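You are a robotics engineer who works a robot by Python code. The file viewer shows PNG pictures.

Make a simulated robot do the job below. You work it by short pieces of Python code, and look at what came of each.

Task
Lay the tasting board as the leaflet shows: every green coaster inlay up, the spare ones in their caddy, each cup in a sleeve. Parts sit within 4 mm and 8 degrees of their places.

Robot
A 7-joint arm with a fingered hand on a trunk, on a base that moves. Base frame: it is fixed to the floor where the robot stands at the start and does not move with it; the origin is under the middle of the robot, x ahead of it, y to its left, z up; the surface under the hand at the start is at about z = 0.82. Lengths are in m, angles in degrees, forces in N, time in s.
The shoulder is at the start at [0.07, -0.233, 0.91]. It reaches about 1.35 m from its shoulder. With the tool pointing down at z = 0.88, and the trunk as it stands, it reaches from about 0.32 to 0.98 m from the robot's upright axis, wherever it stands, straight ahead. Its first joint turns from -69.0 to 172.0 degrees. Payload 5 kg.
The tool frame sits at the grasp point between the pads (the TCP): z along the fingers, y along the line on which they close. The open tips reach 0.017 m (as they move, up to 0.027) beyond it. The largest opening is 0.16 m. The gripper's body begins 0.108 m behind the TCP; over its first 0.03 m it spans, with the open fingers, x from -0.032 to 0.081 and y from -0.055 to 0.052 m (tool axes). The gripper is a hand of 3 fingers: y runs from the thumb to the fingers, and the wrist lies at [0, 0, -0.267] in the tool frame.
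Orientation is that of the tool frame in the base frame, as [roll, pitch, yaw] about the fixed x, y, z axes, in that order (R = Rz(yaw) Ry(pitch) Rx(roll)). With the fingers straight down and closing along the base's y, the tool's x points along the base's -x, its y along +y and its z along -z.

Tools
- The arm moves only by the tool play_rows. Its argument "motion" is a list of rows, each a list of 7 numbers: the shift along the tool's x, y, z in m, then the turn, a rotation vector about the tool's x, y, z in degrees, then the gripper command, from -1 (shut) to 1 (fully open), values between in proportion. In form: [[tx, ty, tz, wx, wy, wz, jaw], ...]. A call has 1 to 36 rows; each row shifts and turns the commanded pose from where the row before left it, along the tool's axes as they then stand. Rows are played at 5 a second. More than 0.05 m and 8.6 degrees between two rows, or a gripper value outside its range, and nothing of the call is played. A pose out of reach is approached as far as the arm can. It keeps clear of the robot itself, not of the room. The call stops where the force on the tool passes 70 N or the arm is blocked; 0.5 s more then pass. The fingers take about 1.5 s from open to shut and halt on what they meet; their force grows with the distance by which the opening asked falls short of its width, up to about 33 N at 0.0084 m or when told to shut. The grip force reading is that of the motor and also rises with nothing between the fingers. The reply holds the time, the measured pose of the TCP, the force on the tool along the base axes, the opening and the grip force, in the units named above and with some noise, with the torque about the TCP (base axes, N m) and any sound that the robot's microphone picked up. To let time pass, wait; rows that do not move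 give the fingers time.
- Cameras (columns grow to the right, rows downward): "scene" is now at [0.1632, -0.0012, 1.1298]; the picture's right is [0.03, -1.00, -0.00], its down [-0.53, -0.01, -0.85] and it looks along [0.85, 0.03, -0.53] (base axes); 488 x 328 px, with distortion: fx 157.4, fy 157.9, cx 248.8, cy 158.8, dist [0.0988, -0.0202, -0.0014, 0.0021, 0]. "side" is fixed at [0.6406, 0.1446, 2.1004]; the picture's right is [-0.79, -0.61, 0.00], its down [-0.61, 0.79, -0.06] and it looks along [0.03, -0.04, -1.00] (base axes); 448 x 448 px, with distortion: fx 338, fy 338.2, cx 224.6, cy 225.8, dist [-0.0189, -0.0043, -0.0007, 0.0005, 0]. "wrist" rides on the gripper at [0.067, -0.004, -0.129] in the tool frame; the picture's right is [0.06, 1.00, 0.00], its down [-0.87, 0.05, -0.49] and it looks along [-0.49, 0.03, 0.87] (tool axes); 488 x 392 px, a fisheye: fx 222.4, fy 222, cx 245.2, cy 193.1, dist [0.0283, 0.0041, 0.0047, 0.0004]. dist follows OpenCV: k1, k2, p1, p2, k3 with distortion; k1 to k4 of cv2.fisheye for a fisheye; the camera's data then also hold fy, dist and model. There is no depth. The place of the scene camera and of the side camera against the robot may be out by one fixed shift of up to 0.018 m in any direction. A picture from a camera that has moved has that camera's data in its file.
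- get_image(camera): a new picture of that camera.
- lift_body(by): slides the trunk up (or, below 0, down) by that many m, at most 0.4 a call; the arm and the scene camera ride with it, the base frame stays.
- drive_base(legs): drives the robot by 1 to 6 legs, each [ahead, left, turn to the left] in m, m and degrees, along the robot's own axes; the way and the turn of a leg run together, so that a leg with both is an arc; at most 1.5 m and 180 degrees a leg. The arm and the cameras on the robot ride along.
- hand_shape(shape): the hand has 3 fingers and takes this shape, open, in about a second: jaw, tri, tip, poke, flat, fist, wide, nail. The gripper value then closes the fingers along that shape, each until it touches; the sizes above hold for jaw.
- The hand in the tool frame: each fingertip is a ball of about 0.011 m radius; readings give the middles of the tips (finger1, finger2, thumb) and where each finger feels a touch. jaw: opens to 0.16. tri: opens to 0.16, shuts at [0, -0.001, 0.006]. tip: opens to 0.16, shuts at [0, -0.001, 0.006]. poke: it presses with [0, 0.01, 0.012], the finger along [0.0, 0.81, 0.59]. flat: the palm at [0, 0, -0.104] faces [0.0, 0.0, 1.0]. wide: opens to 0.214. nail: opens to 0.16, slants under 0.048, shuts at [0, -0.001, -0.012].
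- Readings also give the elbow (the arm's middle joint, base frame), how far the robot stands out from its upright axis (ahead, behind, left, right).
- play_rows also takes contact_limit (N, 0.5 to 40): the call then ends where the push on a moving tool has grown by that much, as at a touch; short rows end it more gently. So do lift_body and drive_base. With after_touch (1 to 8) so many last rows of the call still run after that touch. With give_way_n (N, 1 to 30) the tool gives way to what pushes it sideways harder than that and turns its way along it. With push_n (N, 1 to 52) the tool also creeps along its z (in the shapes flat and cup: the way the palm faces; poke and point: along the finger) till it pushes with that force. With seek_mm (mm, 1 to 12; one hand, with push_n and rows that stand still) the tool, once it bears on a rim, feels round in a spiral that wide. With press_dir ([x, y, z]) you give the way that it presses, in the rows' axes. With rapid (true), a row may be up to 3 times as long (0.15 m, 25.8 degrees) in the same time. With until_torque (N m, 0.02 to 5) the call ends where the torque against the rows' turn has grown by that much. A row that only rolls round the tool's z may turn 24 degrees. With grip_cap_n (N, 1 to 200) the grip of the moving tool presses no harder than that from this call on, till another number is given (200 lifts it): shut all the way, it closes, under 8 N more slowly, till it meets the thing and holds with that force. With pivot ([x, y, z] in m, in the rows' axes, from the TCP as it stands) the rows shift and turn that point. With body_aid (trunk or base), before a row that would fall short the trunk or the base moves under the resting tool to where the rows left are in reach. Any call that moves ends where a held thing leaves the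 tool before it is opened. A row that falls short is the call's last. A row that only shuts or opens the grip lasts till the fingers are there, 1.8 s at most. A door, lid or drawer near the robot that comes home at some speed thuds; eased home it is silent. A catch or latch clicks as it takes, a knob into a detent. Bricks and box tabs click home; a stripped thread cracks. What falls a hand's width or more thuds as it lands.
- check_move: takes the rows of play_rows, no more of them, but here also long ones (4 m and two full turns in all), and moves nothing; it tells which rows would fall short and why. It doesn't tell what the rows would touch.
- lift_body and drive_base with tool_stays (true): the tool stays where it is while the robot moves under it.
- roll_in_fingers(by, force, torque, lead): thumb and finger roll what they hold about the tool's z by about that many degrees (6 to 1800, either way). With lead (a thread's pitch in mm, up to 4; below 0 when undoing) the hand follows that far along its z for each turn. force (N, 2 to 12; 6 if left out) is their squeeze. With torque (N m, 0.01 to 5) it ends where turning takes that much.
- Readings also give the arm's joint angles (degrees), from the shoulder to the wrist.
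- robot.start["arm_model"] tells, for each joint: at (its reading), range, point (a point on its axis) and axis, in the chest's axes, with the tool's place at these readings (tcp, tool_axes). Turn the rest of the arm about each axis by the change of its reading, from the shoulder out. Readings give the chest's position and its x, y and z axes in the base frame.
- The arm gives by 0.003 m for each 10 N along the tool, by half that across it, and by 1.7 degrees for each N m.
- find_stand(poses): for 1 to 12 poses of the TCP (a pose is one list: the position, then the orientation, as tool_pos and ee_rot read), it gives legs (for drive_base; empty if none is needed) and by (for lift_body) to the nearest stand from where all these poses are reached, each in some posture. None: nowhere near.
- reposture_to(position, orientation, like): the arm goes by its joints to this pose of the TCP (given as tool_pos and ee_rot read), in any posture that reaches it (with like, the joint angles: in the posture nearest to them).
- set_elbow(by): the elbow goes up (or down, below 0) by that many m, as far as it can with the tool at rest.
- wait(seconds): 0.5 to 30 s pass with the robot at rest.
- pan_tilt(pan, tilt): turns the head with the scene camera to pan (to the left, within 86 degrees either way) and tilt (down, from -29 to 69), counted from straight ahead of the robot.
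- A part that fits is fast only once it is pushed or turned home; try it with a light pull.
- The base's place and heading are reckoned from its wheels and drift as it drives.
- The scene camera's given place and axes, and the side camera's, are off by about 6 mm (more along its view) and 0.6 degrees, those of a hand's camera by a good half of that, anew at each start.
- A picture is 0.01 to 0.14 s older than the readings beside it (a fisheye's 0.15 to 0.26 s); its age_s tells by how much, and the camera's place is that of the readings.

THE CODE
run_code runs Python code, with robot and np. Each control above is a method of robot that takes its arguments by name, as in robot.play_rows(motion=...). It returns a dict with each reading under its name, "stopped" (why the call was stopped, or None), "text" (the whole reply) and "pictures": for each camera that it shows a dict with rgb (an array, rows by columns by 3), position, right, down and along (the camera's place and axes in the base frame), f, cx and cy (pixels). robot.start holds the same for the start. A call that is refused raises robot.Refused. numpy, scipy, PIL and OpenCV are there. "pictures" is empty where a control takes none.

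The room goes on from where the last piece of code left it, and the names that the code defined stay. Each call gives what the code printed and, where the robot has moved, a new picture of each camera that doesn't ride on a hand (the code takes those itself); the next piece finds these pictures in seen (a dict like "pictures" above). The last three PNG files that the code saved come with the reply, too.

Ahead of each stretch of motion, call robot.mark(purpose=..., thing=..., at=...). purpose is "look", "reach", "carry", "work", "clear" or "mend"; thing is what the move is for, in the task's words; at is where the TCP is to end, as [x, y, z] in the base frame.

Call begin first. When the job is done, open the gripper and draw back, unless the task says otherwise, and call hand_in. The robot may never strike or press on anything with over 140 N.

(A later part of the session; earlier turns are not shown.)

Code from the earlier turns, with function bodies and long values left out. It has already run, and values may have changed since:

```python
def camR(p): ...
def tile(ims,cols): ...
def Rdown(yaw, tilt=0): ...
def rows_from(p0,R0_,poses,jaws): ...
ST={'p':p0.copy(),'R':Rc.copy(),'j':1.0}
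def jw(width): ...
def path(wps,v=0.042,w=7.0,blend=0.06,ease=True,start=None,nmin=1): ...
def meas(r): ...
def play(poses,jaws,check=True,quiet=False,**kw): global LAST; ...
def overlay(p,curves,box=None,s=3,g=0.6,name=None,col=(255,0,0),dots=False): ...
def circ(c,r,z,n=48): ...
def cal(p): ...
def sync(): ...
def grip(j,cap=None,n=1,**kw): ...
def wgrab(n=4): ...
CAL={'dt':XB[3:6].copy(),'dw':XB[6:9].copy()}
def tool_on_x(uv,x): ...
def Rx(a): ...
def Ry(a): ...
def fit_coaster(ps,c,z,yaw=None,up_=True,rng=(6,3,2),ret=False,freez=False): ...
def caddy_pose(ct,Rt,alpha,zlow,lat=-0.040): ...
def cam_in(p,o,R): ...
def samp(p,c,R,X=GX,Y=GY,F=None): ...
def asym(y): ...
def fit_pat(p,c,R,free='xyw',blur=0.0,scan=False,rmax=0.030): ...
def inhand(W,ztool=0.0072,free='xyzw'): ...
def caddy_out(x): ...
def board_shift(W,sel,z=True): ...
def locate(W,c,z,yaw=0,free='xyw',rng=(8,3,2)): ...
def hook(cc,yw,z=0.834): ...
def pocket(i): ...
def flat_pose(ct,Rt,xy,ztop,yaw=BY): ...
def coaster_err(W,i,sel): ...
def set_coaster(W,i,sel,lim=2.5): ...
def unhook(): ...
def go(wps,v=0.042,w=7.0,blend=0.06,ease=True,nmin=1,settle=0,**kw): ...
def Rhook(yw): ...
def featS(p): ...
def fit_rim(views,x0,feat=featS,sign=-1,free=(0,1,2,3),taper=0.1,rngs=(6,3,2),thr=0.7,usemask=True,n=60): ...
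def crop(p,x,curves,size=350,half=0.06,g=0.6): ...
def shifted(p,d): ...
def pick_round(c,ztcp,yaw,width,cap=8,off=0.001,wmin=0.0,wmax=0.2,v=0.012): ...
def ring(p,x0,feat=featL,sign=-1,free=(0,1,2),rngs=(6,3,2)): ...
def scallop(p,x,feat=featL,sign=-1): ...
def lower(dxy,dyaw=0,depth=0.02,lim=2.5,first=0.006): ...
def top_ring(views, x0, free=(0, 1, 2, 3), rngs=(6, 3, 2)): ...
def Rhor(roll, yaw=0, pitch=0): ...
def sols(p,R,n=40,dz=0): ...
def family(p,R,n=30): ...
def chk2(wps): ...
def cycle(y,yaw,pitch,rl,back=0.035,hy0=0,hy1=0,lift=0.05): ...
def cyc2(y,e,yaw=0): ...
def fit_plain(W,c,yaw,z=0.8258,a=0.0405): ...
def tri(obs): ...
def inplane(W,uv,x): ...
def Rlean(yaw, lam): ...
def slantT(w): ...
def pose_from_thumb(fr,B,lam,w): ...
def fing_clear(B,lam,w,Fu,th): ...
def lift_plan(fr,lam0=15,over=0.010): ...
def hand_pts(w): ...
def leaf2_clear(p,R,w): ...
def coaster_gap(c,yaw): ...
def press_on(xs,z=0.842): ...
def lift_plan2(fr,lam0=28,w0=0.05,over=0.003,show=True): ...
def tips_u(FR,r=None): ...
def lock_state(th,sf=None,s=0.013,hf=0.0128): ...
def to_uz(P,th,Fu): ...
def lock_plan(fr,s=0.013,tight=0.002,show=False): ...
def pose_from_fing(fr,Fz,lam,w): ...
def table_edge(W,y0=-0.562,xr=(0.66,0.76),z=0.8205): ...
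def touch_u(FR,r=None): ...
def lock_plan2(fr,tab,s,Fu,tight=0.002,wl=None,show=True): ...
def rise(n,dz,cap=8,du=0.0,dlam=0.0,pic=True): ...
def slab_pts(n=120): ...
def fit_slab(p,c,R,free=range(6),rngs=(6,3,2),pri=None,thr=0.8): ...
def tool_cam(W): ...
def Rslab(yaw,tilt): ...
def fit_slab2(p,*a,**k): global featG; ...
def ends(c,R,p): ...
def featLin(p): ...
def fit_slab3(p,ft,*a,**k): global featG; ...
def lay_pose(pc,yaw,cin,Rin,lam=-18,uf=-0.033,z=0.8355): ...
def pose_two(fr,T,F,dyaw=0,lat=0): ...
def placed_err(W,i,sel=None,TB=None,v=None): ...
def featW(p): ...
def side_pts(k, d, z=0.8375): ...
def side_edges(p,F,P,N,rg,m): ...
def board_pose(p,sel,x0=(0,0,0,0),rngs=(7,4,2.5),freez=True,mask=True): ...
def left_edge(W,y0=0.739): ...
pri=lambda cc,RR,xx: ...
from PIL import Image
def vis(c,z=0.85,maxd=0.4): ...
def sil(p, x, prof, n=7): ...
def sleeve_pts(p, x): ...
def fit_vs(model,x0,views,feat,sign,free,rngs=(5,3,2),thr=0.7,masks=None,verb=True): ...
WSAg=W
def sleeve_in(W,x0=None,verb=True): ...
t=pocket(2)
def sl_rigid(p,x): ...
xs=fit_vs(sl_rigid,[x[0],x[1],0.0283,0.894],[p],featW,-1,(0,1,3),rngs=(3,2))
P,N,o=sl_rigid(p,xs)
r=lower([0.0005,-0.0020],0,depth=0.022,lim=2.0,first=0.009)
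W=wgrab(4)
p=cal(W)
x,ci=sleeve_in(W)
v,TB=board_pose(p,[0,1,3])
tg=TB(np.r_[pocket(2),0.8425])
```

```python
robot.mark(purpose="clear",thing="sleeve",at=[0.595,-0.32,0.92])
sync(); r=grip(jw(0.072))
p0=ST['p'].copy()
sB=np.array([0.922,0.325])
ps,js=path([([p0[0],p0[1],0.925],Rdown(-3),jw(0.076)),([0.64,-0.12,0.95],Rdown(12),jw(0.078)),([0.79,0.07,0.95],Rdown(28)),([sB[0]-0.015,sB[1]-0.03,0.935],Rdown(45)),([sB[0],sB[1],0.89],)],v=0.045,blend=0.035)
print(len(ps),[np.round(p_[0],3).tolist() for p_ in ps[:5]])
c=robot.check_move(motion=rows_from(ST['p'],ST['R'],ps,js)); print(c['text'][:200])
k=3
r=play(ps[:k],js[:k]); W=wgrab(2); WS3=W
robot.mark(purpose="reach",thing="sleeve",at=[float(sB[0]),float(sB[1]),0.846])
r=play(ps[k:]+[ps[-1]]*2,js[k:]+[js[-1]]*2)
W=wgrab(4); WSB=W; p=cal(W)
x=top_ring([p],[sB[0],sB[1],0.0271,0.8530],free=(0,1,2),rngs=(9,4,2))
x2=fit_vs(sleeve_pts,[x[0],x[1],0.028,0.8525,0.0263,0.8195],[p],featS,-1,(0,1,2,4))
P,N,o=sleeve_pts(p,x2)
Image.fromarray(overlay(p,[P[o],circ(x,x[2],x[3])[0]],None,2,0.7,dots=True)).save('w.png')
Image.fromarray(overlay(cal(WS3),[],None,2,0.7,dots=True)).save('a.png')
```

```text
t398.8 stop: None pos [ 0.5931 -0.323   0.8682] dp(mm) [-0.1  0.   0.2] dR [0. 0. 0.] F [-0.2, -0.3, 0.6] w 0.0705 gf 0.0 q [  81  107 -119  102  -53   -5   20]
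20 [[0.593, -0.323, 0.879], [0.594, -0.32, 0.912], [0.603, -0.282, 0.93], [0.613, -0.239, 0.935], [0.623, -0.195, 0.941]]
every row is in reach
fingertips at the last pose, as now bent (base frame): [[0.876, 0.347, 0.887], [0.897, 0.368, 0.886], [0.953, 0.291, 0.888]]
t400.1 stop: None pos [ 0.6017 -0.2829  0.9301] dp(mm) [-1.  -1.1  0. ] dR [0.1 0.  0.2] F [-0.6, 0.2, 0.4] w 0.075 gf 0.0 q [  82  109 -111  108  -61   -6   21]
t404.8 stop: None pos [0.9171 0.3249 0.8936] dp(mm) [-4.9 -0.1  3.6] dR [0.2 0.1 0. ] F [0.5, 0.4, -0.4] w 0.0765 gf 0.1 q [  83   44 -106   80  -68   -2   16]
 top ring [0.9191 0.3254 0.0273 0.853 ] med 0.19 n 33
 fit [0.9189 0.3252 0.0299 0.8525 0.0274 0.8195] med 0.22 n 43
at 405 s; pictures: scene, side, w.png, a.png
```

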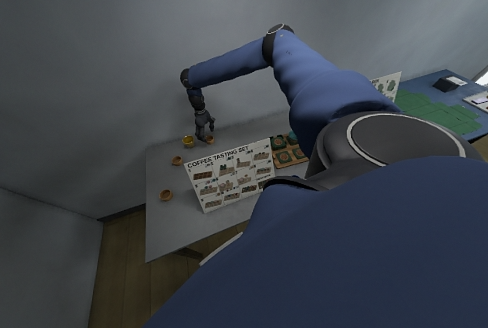

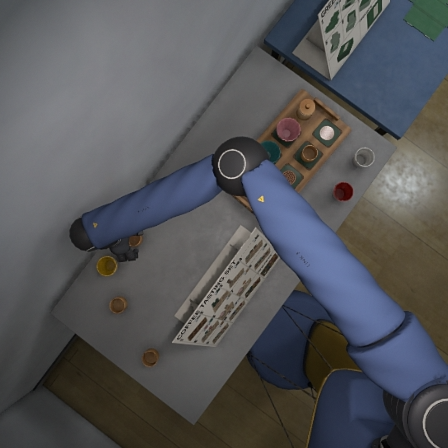

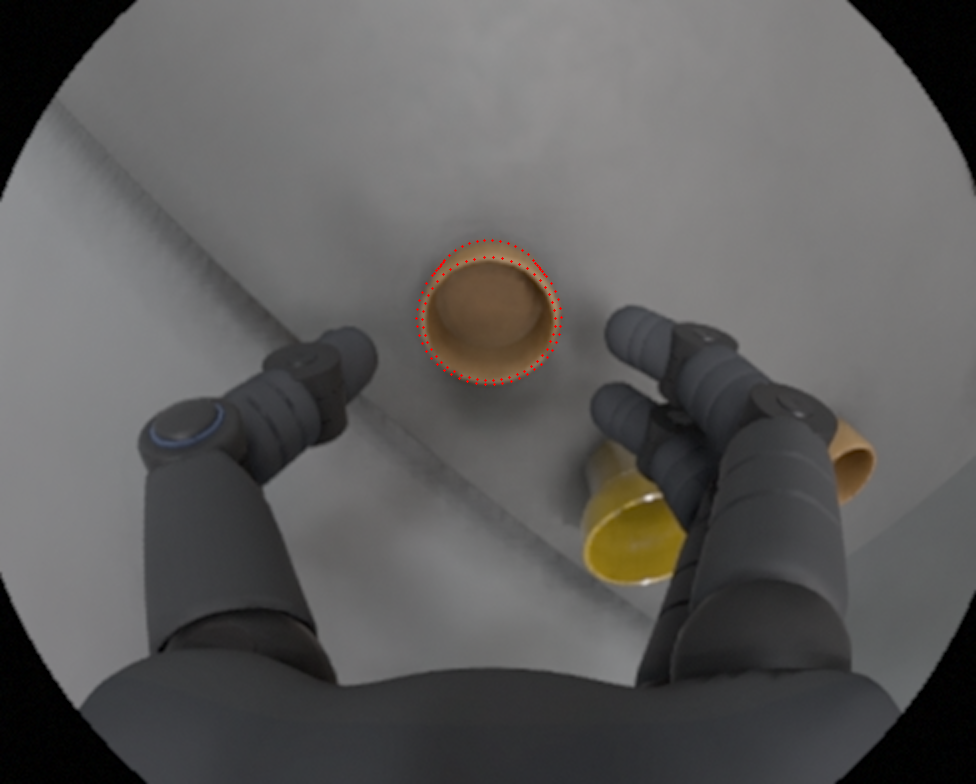

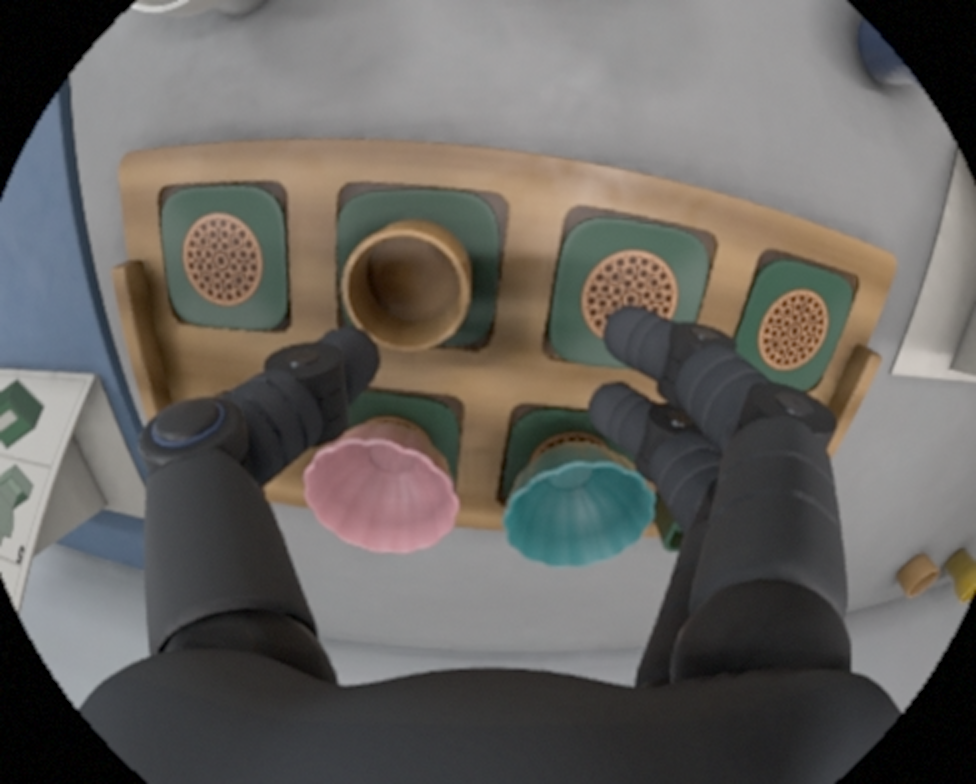

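```python
r=pick_round([0.919,0.3252],0.8455,45,0.074,cap=8,wmin=0.045,wmax=0.06)
W=wgrab(3); WSBg=W; p=cal(W)
x,ci=sleeve_in(W)
Image.fromarray(overlay(p,[circ(x,x[2],x[3])[0]],None,2,0.7,dots=True)).save('w.png')
```

```text
t406.6 stop: None pos [0.9194 0.325  0.8466] dp(mm) [-0.3  0.5  1.1] dR [0.1 0.1 0. ] F [0.0, 0.0, 0.2] w 0.074 gf 0.0 q [  79   42 -107   76  -65   -2   14]
t408.1 stop: None pos [0.9195 0.3249 0.8466] dp(mm) [-0.2  0.4  1.1] dR [0.1 0.1 0. ] F [0.1, 0.2, 0.1] w 0.0489 gf 8.3 q [  79   42 -107   76  -65   -2   14]
  [[0.0147, 0.0355, 0.0061], [-0.0152, 0.0339, 0.0062], [-0.0003, -0.0358, 0.0054]] [[0.0118, 0.0277, 0.0062], [-0.0111, 0.0257, 0.0053], [0.0003, -0.0274, 0.0055]] [-0.17, 0.06, 0.21]
 top ring [0.9198 0.3236 0.0271 0.8507] med 0.20 n 29
 in hand [ 0.7 -1.1 -4.1]
at 408 s; pictures: scene, side, w.png
```

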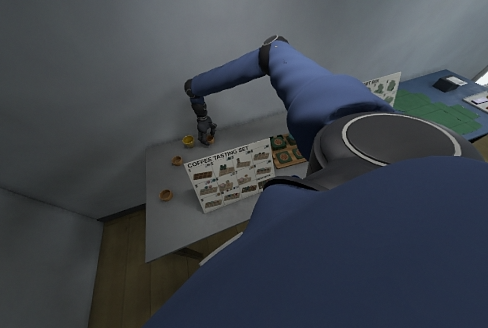

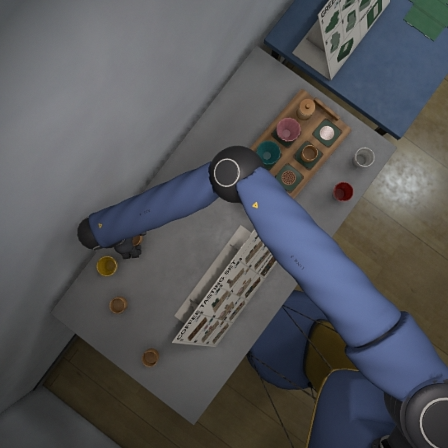

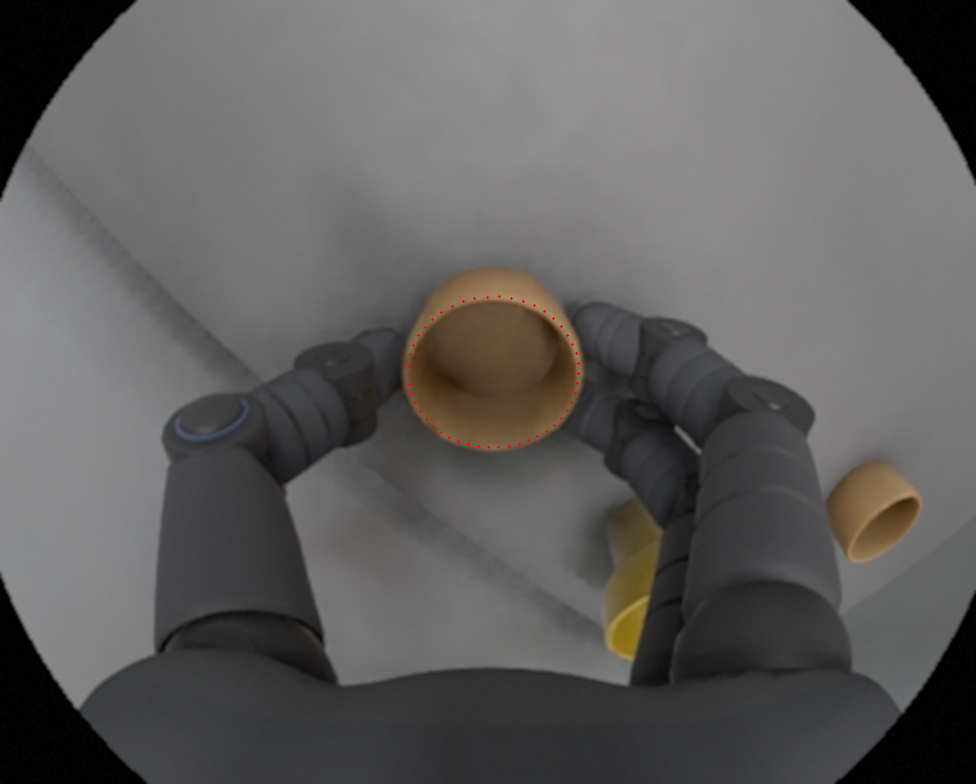

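```python
def tipcirc(tips):
    T=np.array(tips)[:,:2]; A=2*(T[1:]-T[0]); b=(T[1:]**2).sum(1)-(T[0]**2).sum(); c=np.linalg.solve(A,b); return c,np.linalg.norm(T[0]-c)
def sl_rigid(p,x): return sleeve_pts(p,[x[0],x[1],x[2],x[3],x[2]-0.002,x[3]-0.0335])
ims=[]
for W_ in (WSAg,WSBg):
    p=cal(W_); pm,Rm=W_['tool']; c=pm+Rm@np.array([0,0.001,-0.006])
    m=np.ones((392,488),bool)
    for fr in [(0,1,2),(0,1,3)]:
        xs=fit_vs(sl_rigid,[c[0],c[1],0.0285,0.853],[p],featW,-1,fr,rngs=(4,3,2),masks=[m])
        print(np.round(Rm.T@(np.r_[xs[:2],xs[3]]-pm)*1e3,1))
    print('tips',np.round(tipcirc(W_['tips'])[0]*1e3,1),tipcirc(W_['tips'])[1])
    P,N,o=sl_rigid(p,xs); ims.append(overlay(p,[P[o]],(180,115,315,245),5,0.7,dots=True))
Image.fromarray(tile(ims,2)).save('a.png')
```

```text
fit [0.7812 0.0431 0.0288 0.853 ] med 0.54 n 62
[-1.   3.6 -4.9]
 fit [0.7807 0.0431 0.0285 0.854 ] med 0.53 n 62
[-0.5  3.6 -5.9]
tips [-0.7  1.6] 0.03746705727285047
 fit [0.9189 0.3224 0.0291 0.853 ] med 0.32 n 62
[ 2.2 -1.3 -6.4]
 fit [0.918  0.3213 0.0285 0.8556] med 0.35 n 62
[ 3.6 -1.4 -9. ]
tips [1.6 1. ] 0.03688485634533569
at 408 s; pictures: a.png
```

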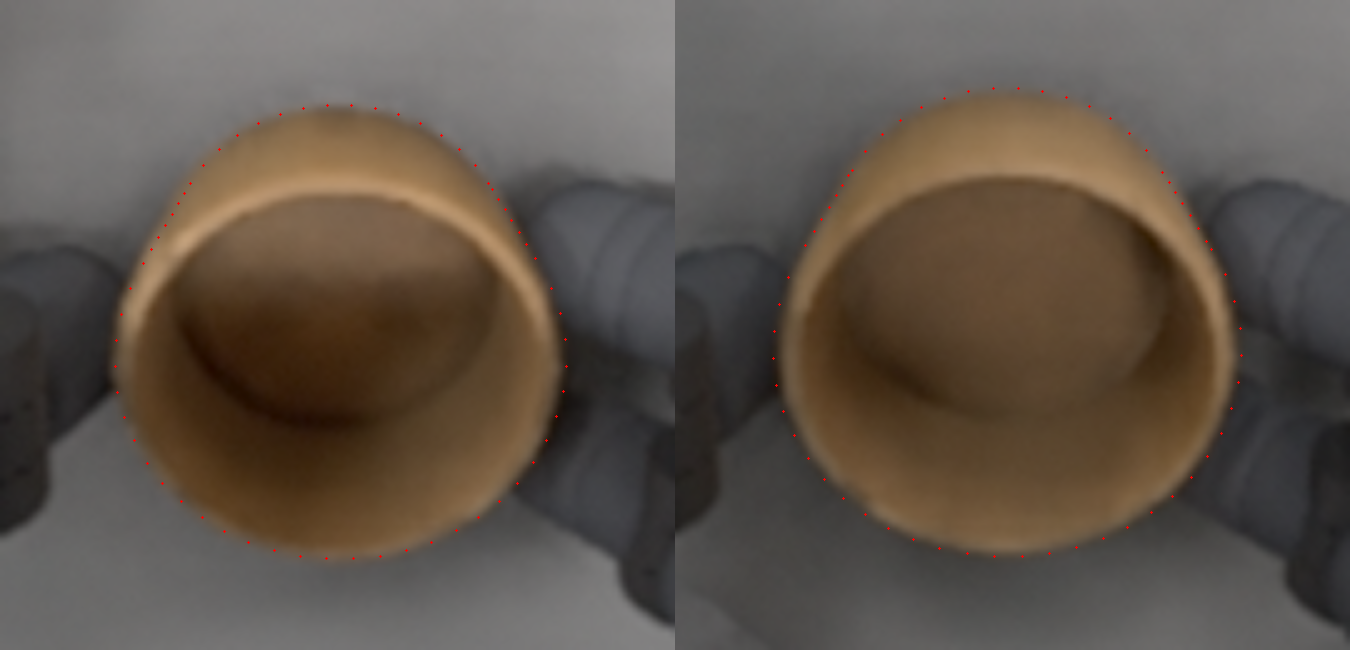

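```python
def to_cam(W,X): p=cal(W); return camR(p)@(np.asarray(X)-p['position'])
def from_cam(W,Xc): p=cal(W); return camR(p).T@Xc+p['position']
def sleeve_hold(W):
    p=cal(W); pm,Rm=W['tool']; c=pm+Rm@np.array([0,0.001,-0.006]); m=np.ones((392,488),bool)
    xs=fit_vs(sl_rigid,[c[0],c[1],0.0285,0.853],[p],featW,-1,(0,1,2),rngs=(6,3,2),masks=[m])
    return to_cam(W,[xs[0],xs[1],0.853]),to_cam(W,[xs[0],xs[1],0.8195])
HB=sleeve_hold(WSBg)
t=pocket(3)
robot.mark(purpose="carry",thing="sleeve",at=[float(t[0]),float(t[1]),0.87])
sync()
r=go([([0.915,0.318,0.92],Rdown(45)),([0.79,0.07,0.95],Rdown(55)),([0.61,-0.13,0.95],Rdown(68)),([t[0]+0.002,t[1]+0.03,0.94],Rdown(85)),([t[0]+0.001,t[1],0.888],Rdown(87))],v=0.045,blend=0.035,settle=2)
def place_look(H,i,sel,name='w.png'):
    W=wgrab(4); p=cal(W); v,TB=board_pose(p,sel); tg=TB(np.r_[pocket(i),0.8425])
    top,bot=from_cam(W,H[0]),from_cam(W,H[1]); print('top',np.round(top,4),'bottom',np.round(bot,4),'target',np.round(tg,4),'err mm',np.round((bot-tg)*1e3,1))
    a=overlay(p,[circ(top,0.0285,top[2])[0],circ(bot,0.0265,bot[2])[0]],(130,80,370,280),4,0.7,dots=True)
    b=overlay(p,[circ(tg,0.0276,tg[2])[0]],None,2,0.7,dots=True)
    Image.fromarray(tile([a,b],2)).save(name); return W,v,TB,tg,bot
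W,v,TB,tg,bot=place_look(HB,3,[1,2])
```

```text
fit [0.9189 0.3224 0.0291 0.853 ] med 0.32 n 62
t414.1 stop: None pos [ 0.592  -0.4354  0.8865] dp(mm) [ 4.4 -1.5 -1.5] dR [-0.1 -0.1  0. ] F [-0.3, -0.4, 0.2] w 0.048 gf 7.8 q [  82  110 -117   91  -55    2  -82]
 board dx,dy,dyaw,dz [ 1.54  0.29 -0.1  -0.69] med 0.11 3 57
top [ 0.5902 -0.4372  0.8956] bottom [ 0.5904 -0.4373  0.8621] target [ 0.5878 -0.4335  0.8418] err mm [ 2.6 -3.8 20.3]
at 414 s; pictures: scene, side, w.png
```

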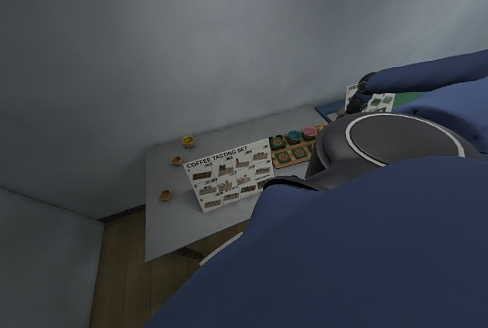

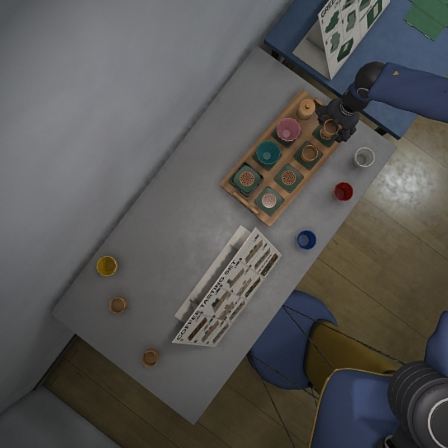

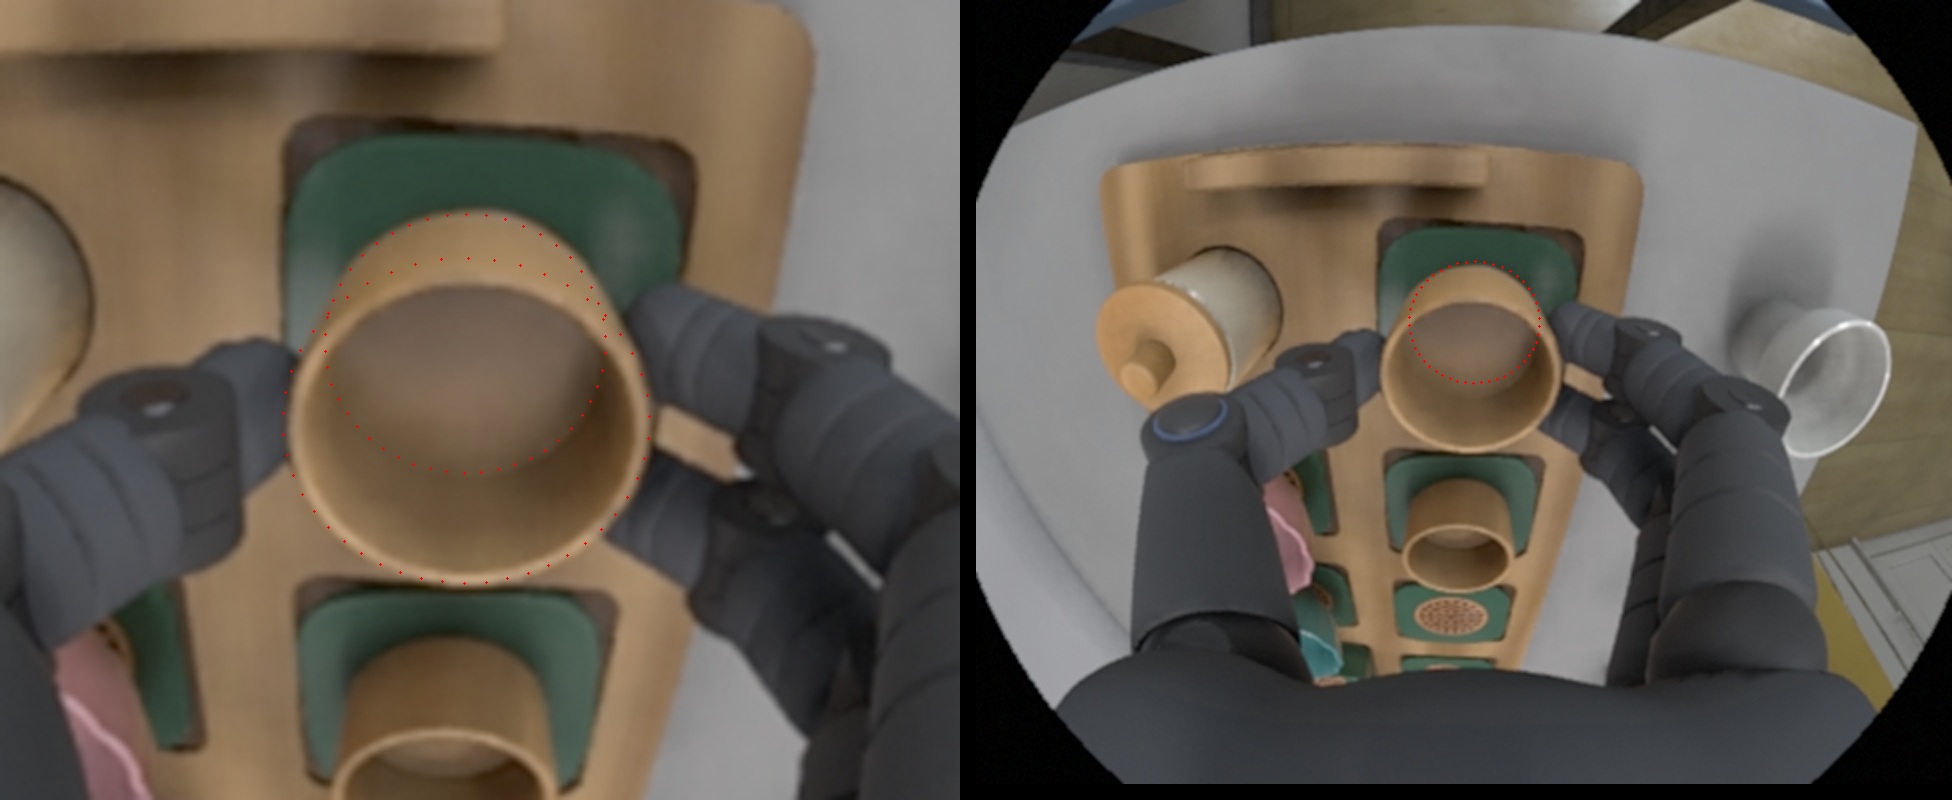

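```python
r=lower((tg-bot)[:2],0,depth=0.025,lim=2.0,first=0.012)
W,v,TB,tg,bot=place_look(HB,3,[1,2])
```

```text
t416.2 stop: stopped in row 7: the force on the tool changed by as much as was asked; the commanded pose now lies on the row's line, as far along as the tool got pos [ 0.5886 -0.4305  0.8663] dp(mm) [-0.8  1.1  4.8] dR [ 0.   0.1 -0. ] F [-0.6, 0.6, -0.1] w 0.0487 gf 8.2 q [  81  109 -120   90  -52    2  -81]
 board dx,dy,dyaw,dz [ 2.21 -0.43 -0.05 -0.2 ] med 0.13 2 65
top [ 0.5893 -0.4327  0.8735] bottom [ 0.5894 -0.4328  0.84  ] target [ 0.5886 -0.4343  0.8423] err mm [ 0.8  1.5 -2.3]
at 416 s; pictures: scene, side, w.png
```

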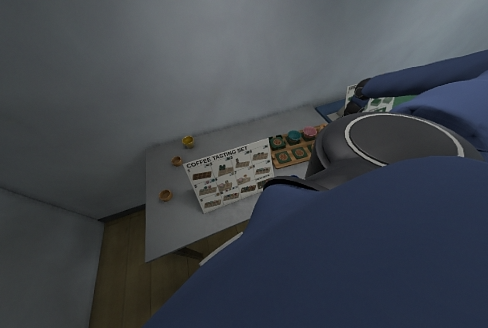

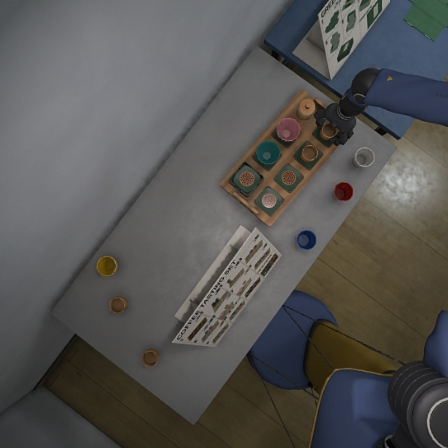

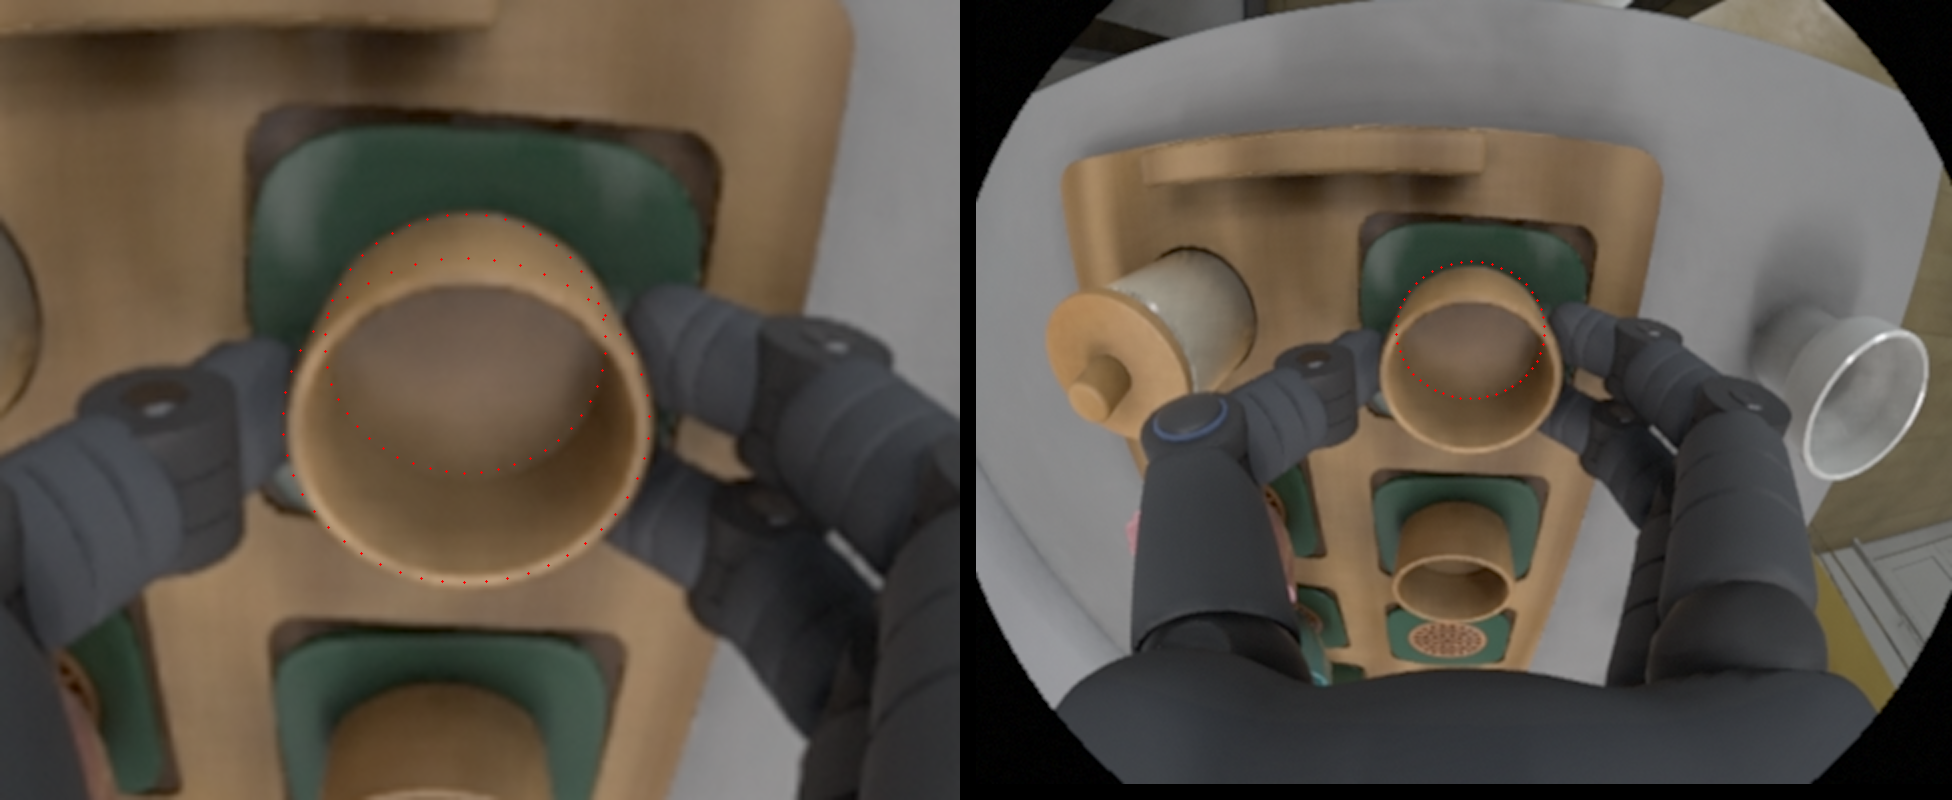

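```python
robot.mark(purpose="clear",thing="sleeve",at=[0.589,-0.43,0.93])
sync(); r=grip(jw(0.070))
p0=ST['p'].copy()
sC=np.array([0.812,0.5515])
ps,js=path([([p0[0],p0[1],0.94],Rdown(87),jw(0.074)),([0.62,-0.14,0.955],Rdown(87),jw(0.078)),([0.795,0.04,0.955],),([sC[0],sC[1]-0.04,0.94],),([sC[0],sC[1],0.89],)],v=0.045,blend=0.035)
print(len(ps),[np.round(p_[0],3).tolist() for p_ in ps[:5]])
c=robot.check_move(motion=rows_from(ST['p'],ST['R'],ps,js)); print(c['text'][:200])
k=3
r=play(ps[:k],js[:k]); W=wgrab(2); WS4=W
robot.mark(purpose="reach",thing="sleeve",at=[float(sC[0]),float(sC[1]),0.846])
r=play(ps[k:]+[ps[-1]]*2,js[k:]+[js[-1]]*2)
W=wgrab(4); WSC=W; p=cal(W)
x2=fit_vs(sl_rigid,[sC[0],sC[1],0.0285,0.853],[p],featW,-1,(0,1,2),rngs=(9,4,2))
P,N,o=sl_rigid(p,x2)
Image.fromarray(overlay(p,[P[o]],None,2,0.7,dots=True)).save('w.png')
Image.fromarray(overlay(cal(WS4),[],None,2,0.7,dots=True)).save('a.png')
```

```text
t417.4 stop: None pos [ 0.5884 -0.4303  0.8667] dp(mm) [-0.2  0.2  0.4] dR [0. 0. 0.] F [0.7, -0.6, -0.2] w 0.0689 gf 0.1 q [  81  109 -120   90  -52    2  -81]
28 [[0.589, -0.43, 0.877], [0.589, -0.43, 0.91], [0.591, -0.405, 0.941], [0.596, -0.362, 0.944], [0.601, -0.319, 0.946]]
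every row is in reach
fingertips at the last pose, as now bent (base frame): [[0.764, 0.539, 0.882], [0.766, 0.569, 0.882], [0.857, 0.549, 0.884]]
t418.6 stop: None pos [ 0.592  -0.4068  0.9393] dp(mm) [ 0.6 -1.9 -1.3] dR [-0.1 -0.1  0. ] F [0.5, -0.2, 0.3] w 0.0738 gf 0.1 q [  80  113 -109   97  -61    0  -79]
t424.7 stop: None pos [0.8101 0.5512 0.8881] dp(mm) [-1.9 -0.3 -1.9] dR [-0.1  0.  -0. ] F [0.1, 0.2, -0.1] w 0.0769 gf 0.1 q [  80   27 -103   81  -72   -6   -8]
 fit [0.8124 0.5507 0.03   0.853 ] med 0.06 n 26
at 425 s; pictures: scene, side, w.png, a.png
```

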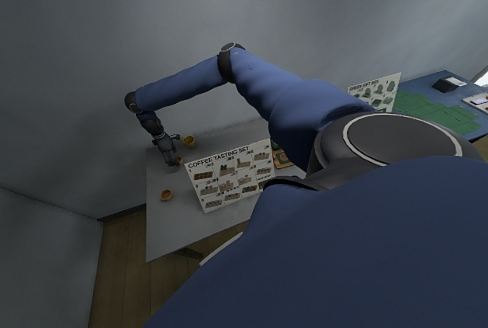

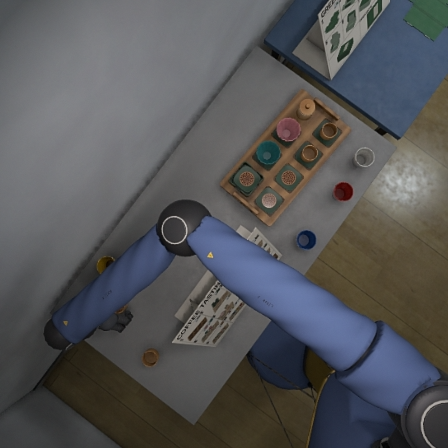

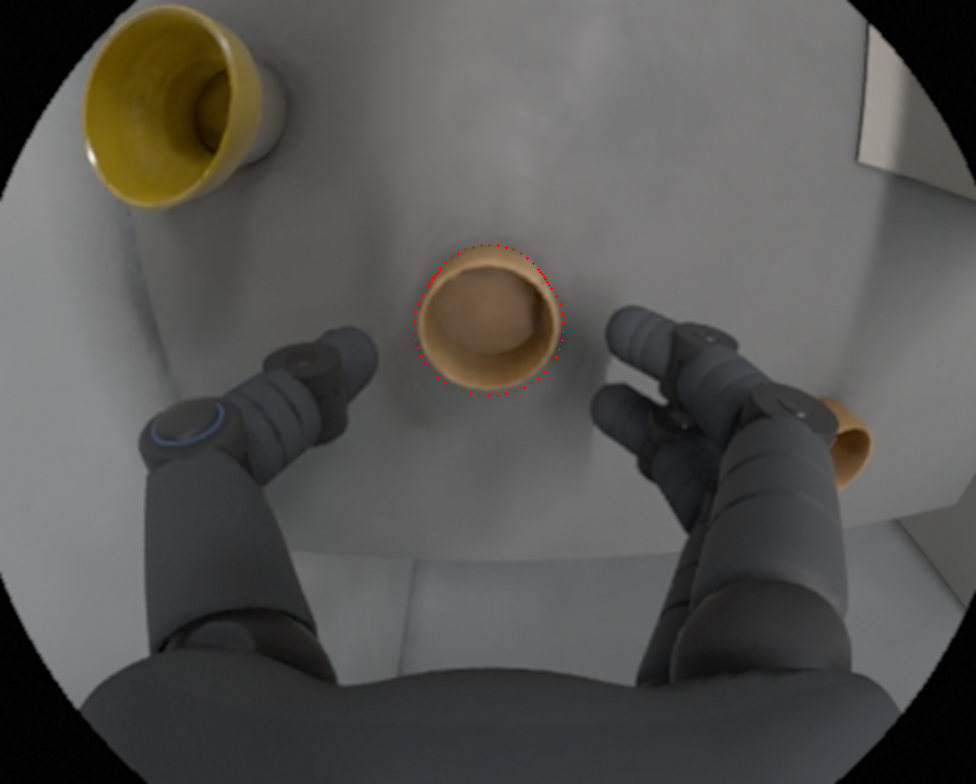

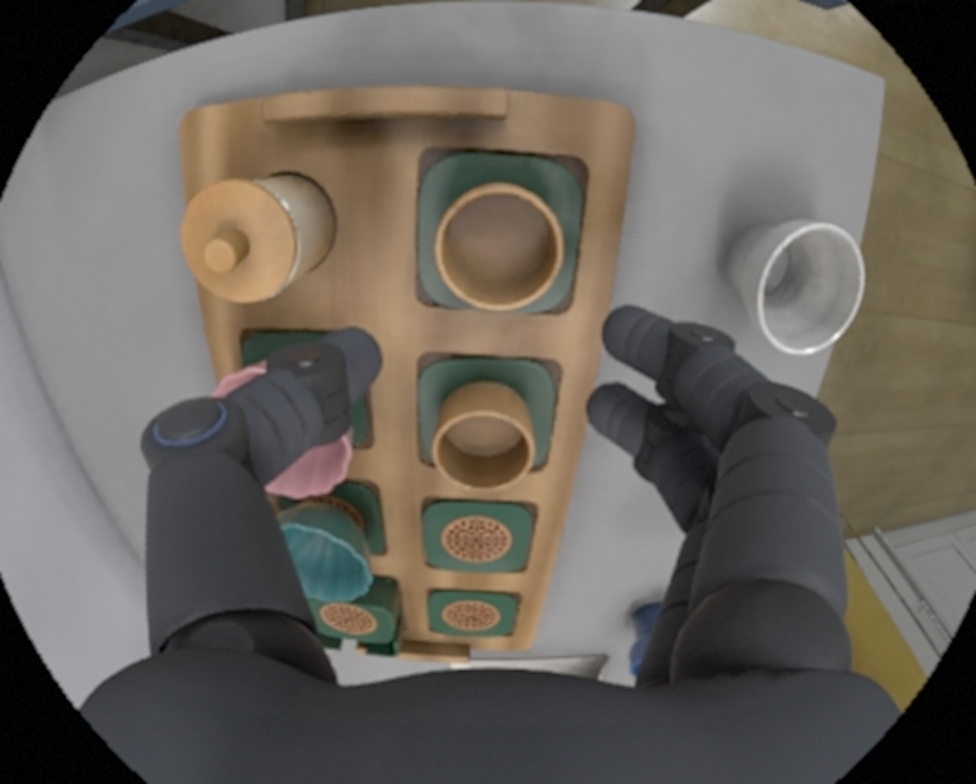

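```python
r=pick_round([0.8122,0.5505],0.8455,87,0.074,cap=8,wmin=0.045,wmax=0.06)
W=wgrab(3); WSCg=W
HC=sleeve_hold(W); print(tipcirc(W['tips']))
t=pocket(0)
robot.mark(purpose="carry",thing="sleeve",at=[float(t[0]),float(t[1]),0.87])
sync()
r=go([([0.81,0.545,0.92],Rdown(87)),([0.795,0.04,0.95],),([t[0]+0.02,t[1]+0.0,0.94],),([t[0]+0.001,t[1]-0.001,0.888],)],v=0.045,blend=0.035,settle=2)
W,v,TB,tg,bot=place_look(HC,0,[1,2])
```

```text
t426.2 stop: None pos [0.8133 0.5509 0.8458] dp(mm) [0.1 0.5 0.3] dR [-0.2  0.  -0. ] F [0.0, -0.2, 0.5] w 0.0733 gf 0.1 q [  78   26 -104   78  -69   -7  -10]
t428.0 stop: None pos [0.8132 0.5509 0.8459] dp(mm) [0.  0.5 0.4] dR [-0.1  0.  -0. ] F [0.2, -0.2, -0.2] w 0.0486 gf 7.7 q [  78   26 -104   78  -69   -7  -10]
  [[0.0155, 0.0366, 0.0067], [-0.0156, 0.0353, 0.006], [-0.0006, -0.0352, 0.0049]] [[0.0113, 0.0283, 0.0059], [-0.0125, 0.0269, 0.0063], [0.0002, -0.0264, 0.0056]] [0.0, -0.14, 0.08]
 fit [0.8122 0.5521 0.0297 0.853 ] med 0.34 n 62
(array([0.0014, 0.0021]), np.float64(0.03731598778791418))
t433.1 stop: None pos [ 0.6077 -0.0959  0.8868] dp(mm) [ 1.4 -1.2 -1.2] dR [ 0.2 -0.2 -0. ] F [0.7, -1.2, -0.3] w 0.0485 gf 7.9 q [  75   95 -110  119  -57  -15  -43]
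 board dx,dy,dyaw,dz [ 0.32 -0.39 -0.3  -1.04] med 0.23 2 50
top [ 0.6074 -0.094   0.8908] bottom [ 0.6076 -0.0939  0.8573] target [ 0.6066 -0.0938  0.8415] err mm [ 1.  -0.  15.8]
at 433 s; pictures: scene, side, w.png
```

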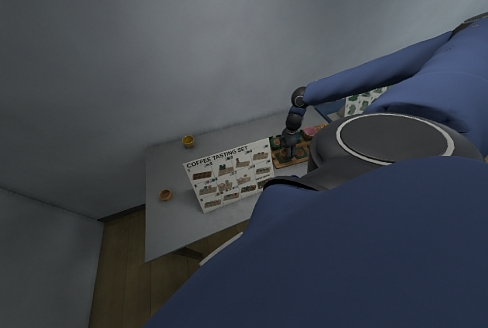

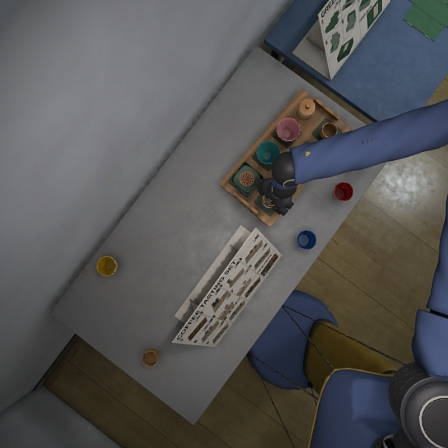

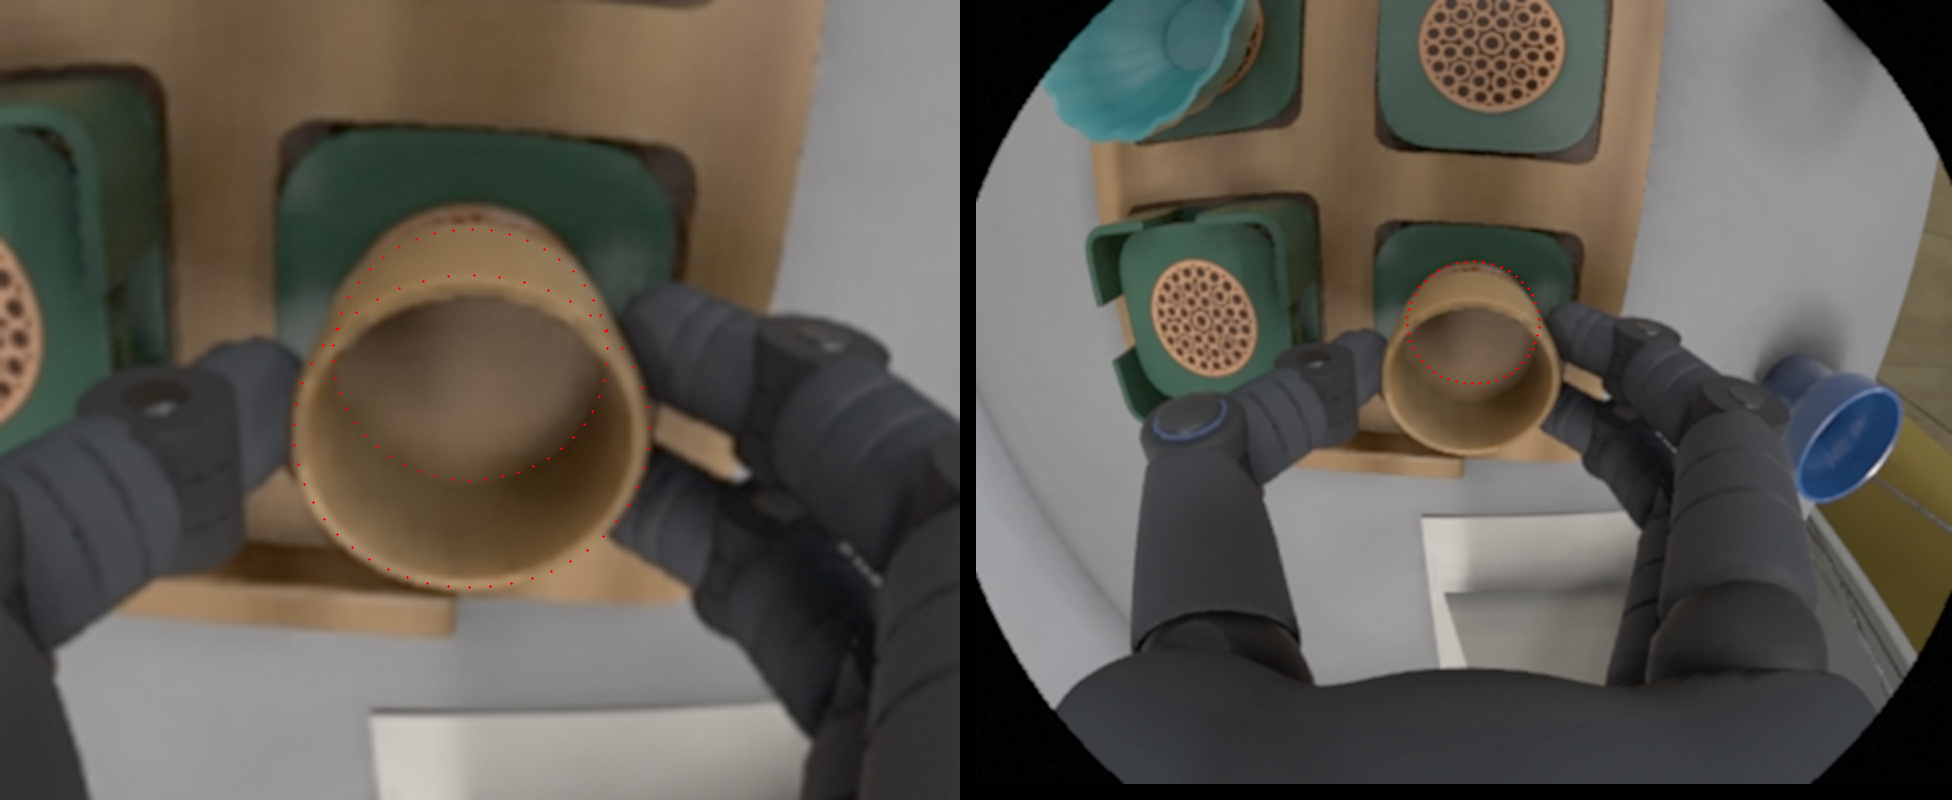

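```python
rs=[robot.get_image(camera='wrist') for i in range(3)]
for r_ in rs:
    print(r_.keys()); pp=r_['pictures']['wrist']
    if 'tool_pos' in r_:
        pm,Rm=meas(r_); print(pm,Rm.T@(np.array(pp['position'])-pm))
    break
for k in ['WSAg','WSBg','WSCg','W']:
    W_=globals()[k]; pm,Rm=W_['tool']; print(k,np.round(Rm.T@(W_['position']-pm)*1e3,1),np.round(W_['sd']*1e3,2))
print(CAL)
```

```text
dict_keys(['stopped', 'text', 'taken', 'pictures'])
WSAg [  65.6   -2.1 -128.1] [0. 0. 0.]
WSBg [  66.5   -6.  -127.2] [0. 0. 0.]
WSCg [  66.5   -4.9 -130.9] [0. 0. 0.]
W [  65.4   -5.4 -127.9] [0. 0. 0.]
{'dt': array([ 0.0006, -0.0007, -0.0004]), 'dw': array([-0.0687, -0.1935,  0.0779])}
at 433 s; pictures: none, as the robot has not moved
```

```python
def fixW(W):
    W2=dict(W); pm,Rm=W['tool']; W2['position']=pm+Rm@np.array([0.067,-0.004,-0.129]); return W2
for W_ in (WSAg,WSBg,WSCg):
    W2=fixW(W_); H=sleeve_hold(W2); pm,Rm=W2['tool']; print(np.round(Rm.T@(from_cam(W2,H[0])-pm)*1e3,1),np.round(tipcirc(W_['tips'])[0]*1e3,1))
HC=sleeve_hold(fixW(WSCg))
bot=from_cam(W,HC[1]); print('err',(bot-tg)*1e3)
aim=tg[:2]+np.array([0.0007,-0.0007])
r=lower(aim-bot[:2],0,depth=0.025,lim=2.0,first=0.011)
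W,v,TB,tg,bot=place_look(HC,0,[1,2])
```

```text
fit [0.7803 0.0413 0.029  0.853 ] med 0.52 n 62
[-0.1  1.8 -4.9] [-0.7  1.6]
 fit [0.9178 0.3242 0.0296 0.853 ] med 0.28 n 62
[ 1.7  0.7 -6.4] [1.6 1. ]
 fit [0.8113 0.5506 0.0292 0.853 ] med 0.36 n 62
[ 0.5  1.9 -7.1] [1.4 2.1]
 fit [0.8113 0.5506 0.0292 0.853 ] med 0.36 n 62
err [ 0.996  -1.0674 17.7078]
t435.0 stop: stopped in row 7: the force on the tool changed by as much as was asked; the commanded pose now lies on the row's line, as far along as the tool got pos [ 0.607  -0.0959  0.866 ] dp(mm) [-0.4 -0.4  4.2] dR [0. 0. 0.] F [0.5, 0.1, -0.1] w 0.0486 gf 7.1 q [  73   94 -111  118  -55  -16  -44]
 board dx,dy,dyaw,dz [-1.23 -1.13 -0.43  0.44] med 0.2 2 45
top [ 0.6068 -0.0958  0.8737] bottom [ 0.6069 -0.0957  0.8402] target [ 0.6054 -0.0945  0.8429] err mm [ 1.5 -1.2 -2.8]
at 435 s; pictures: scene, side, w.png
```

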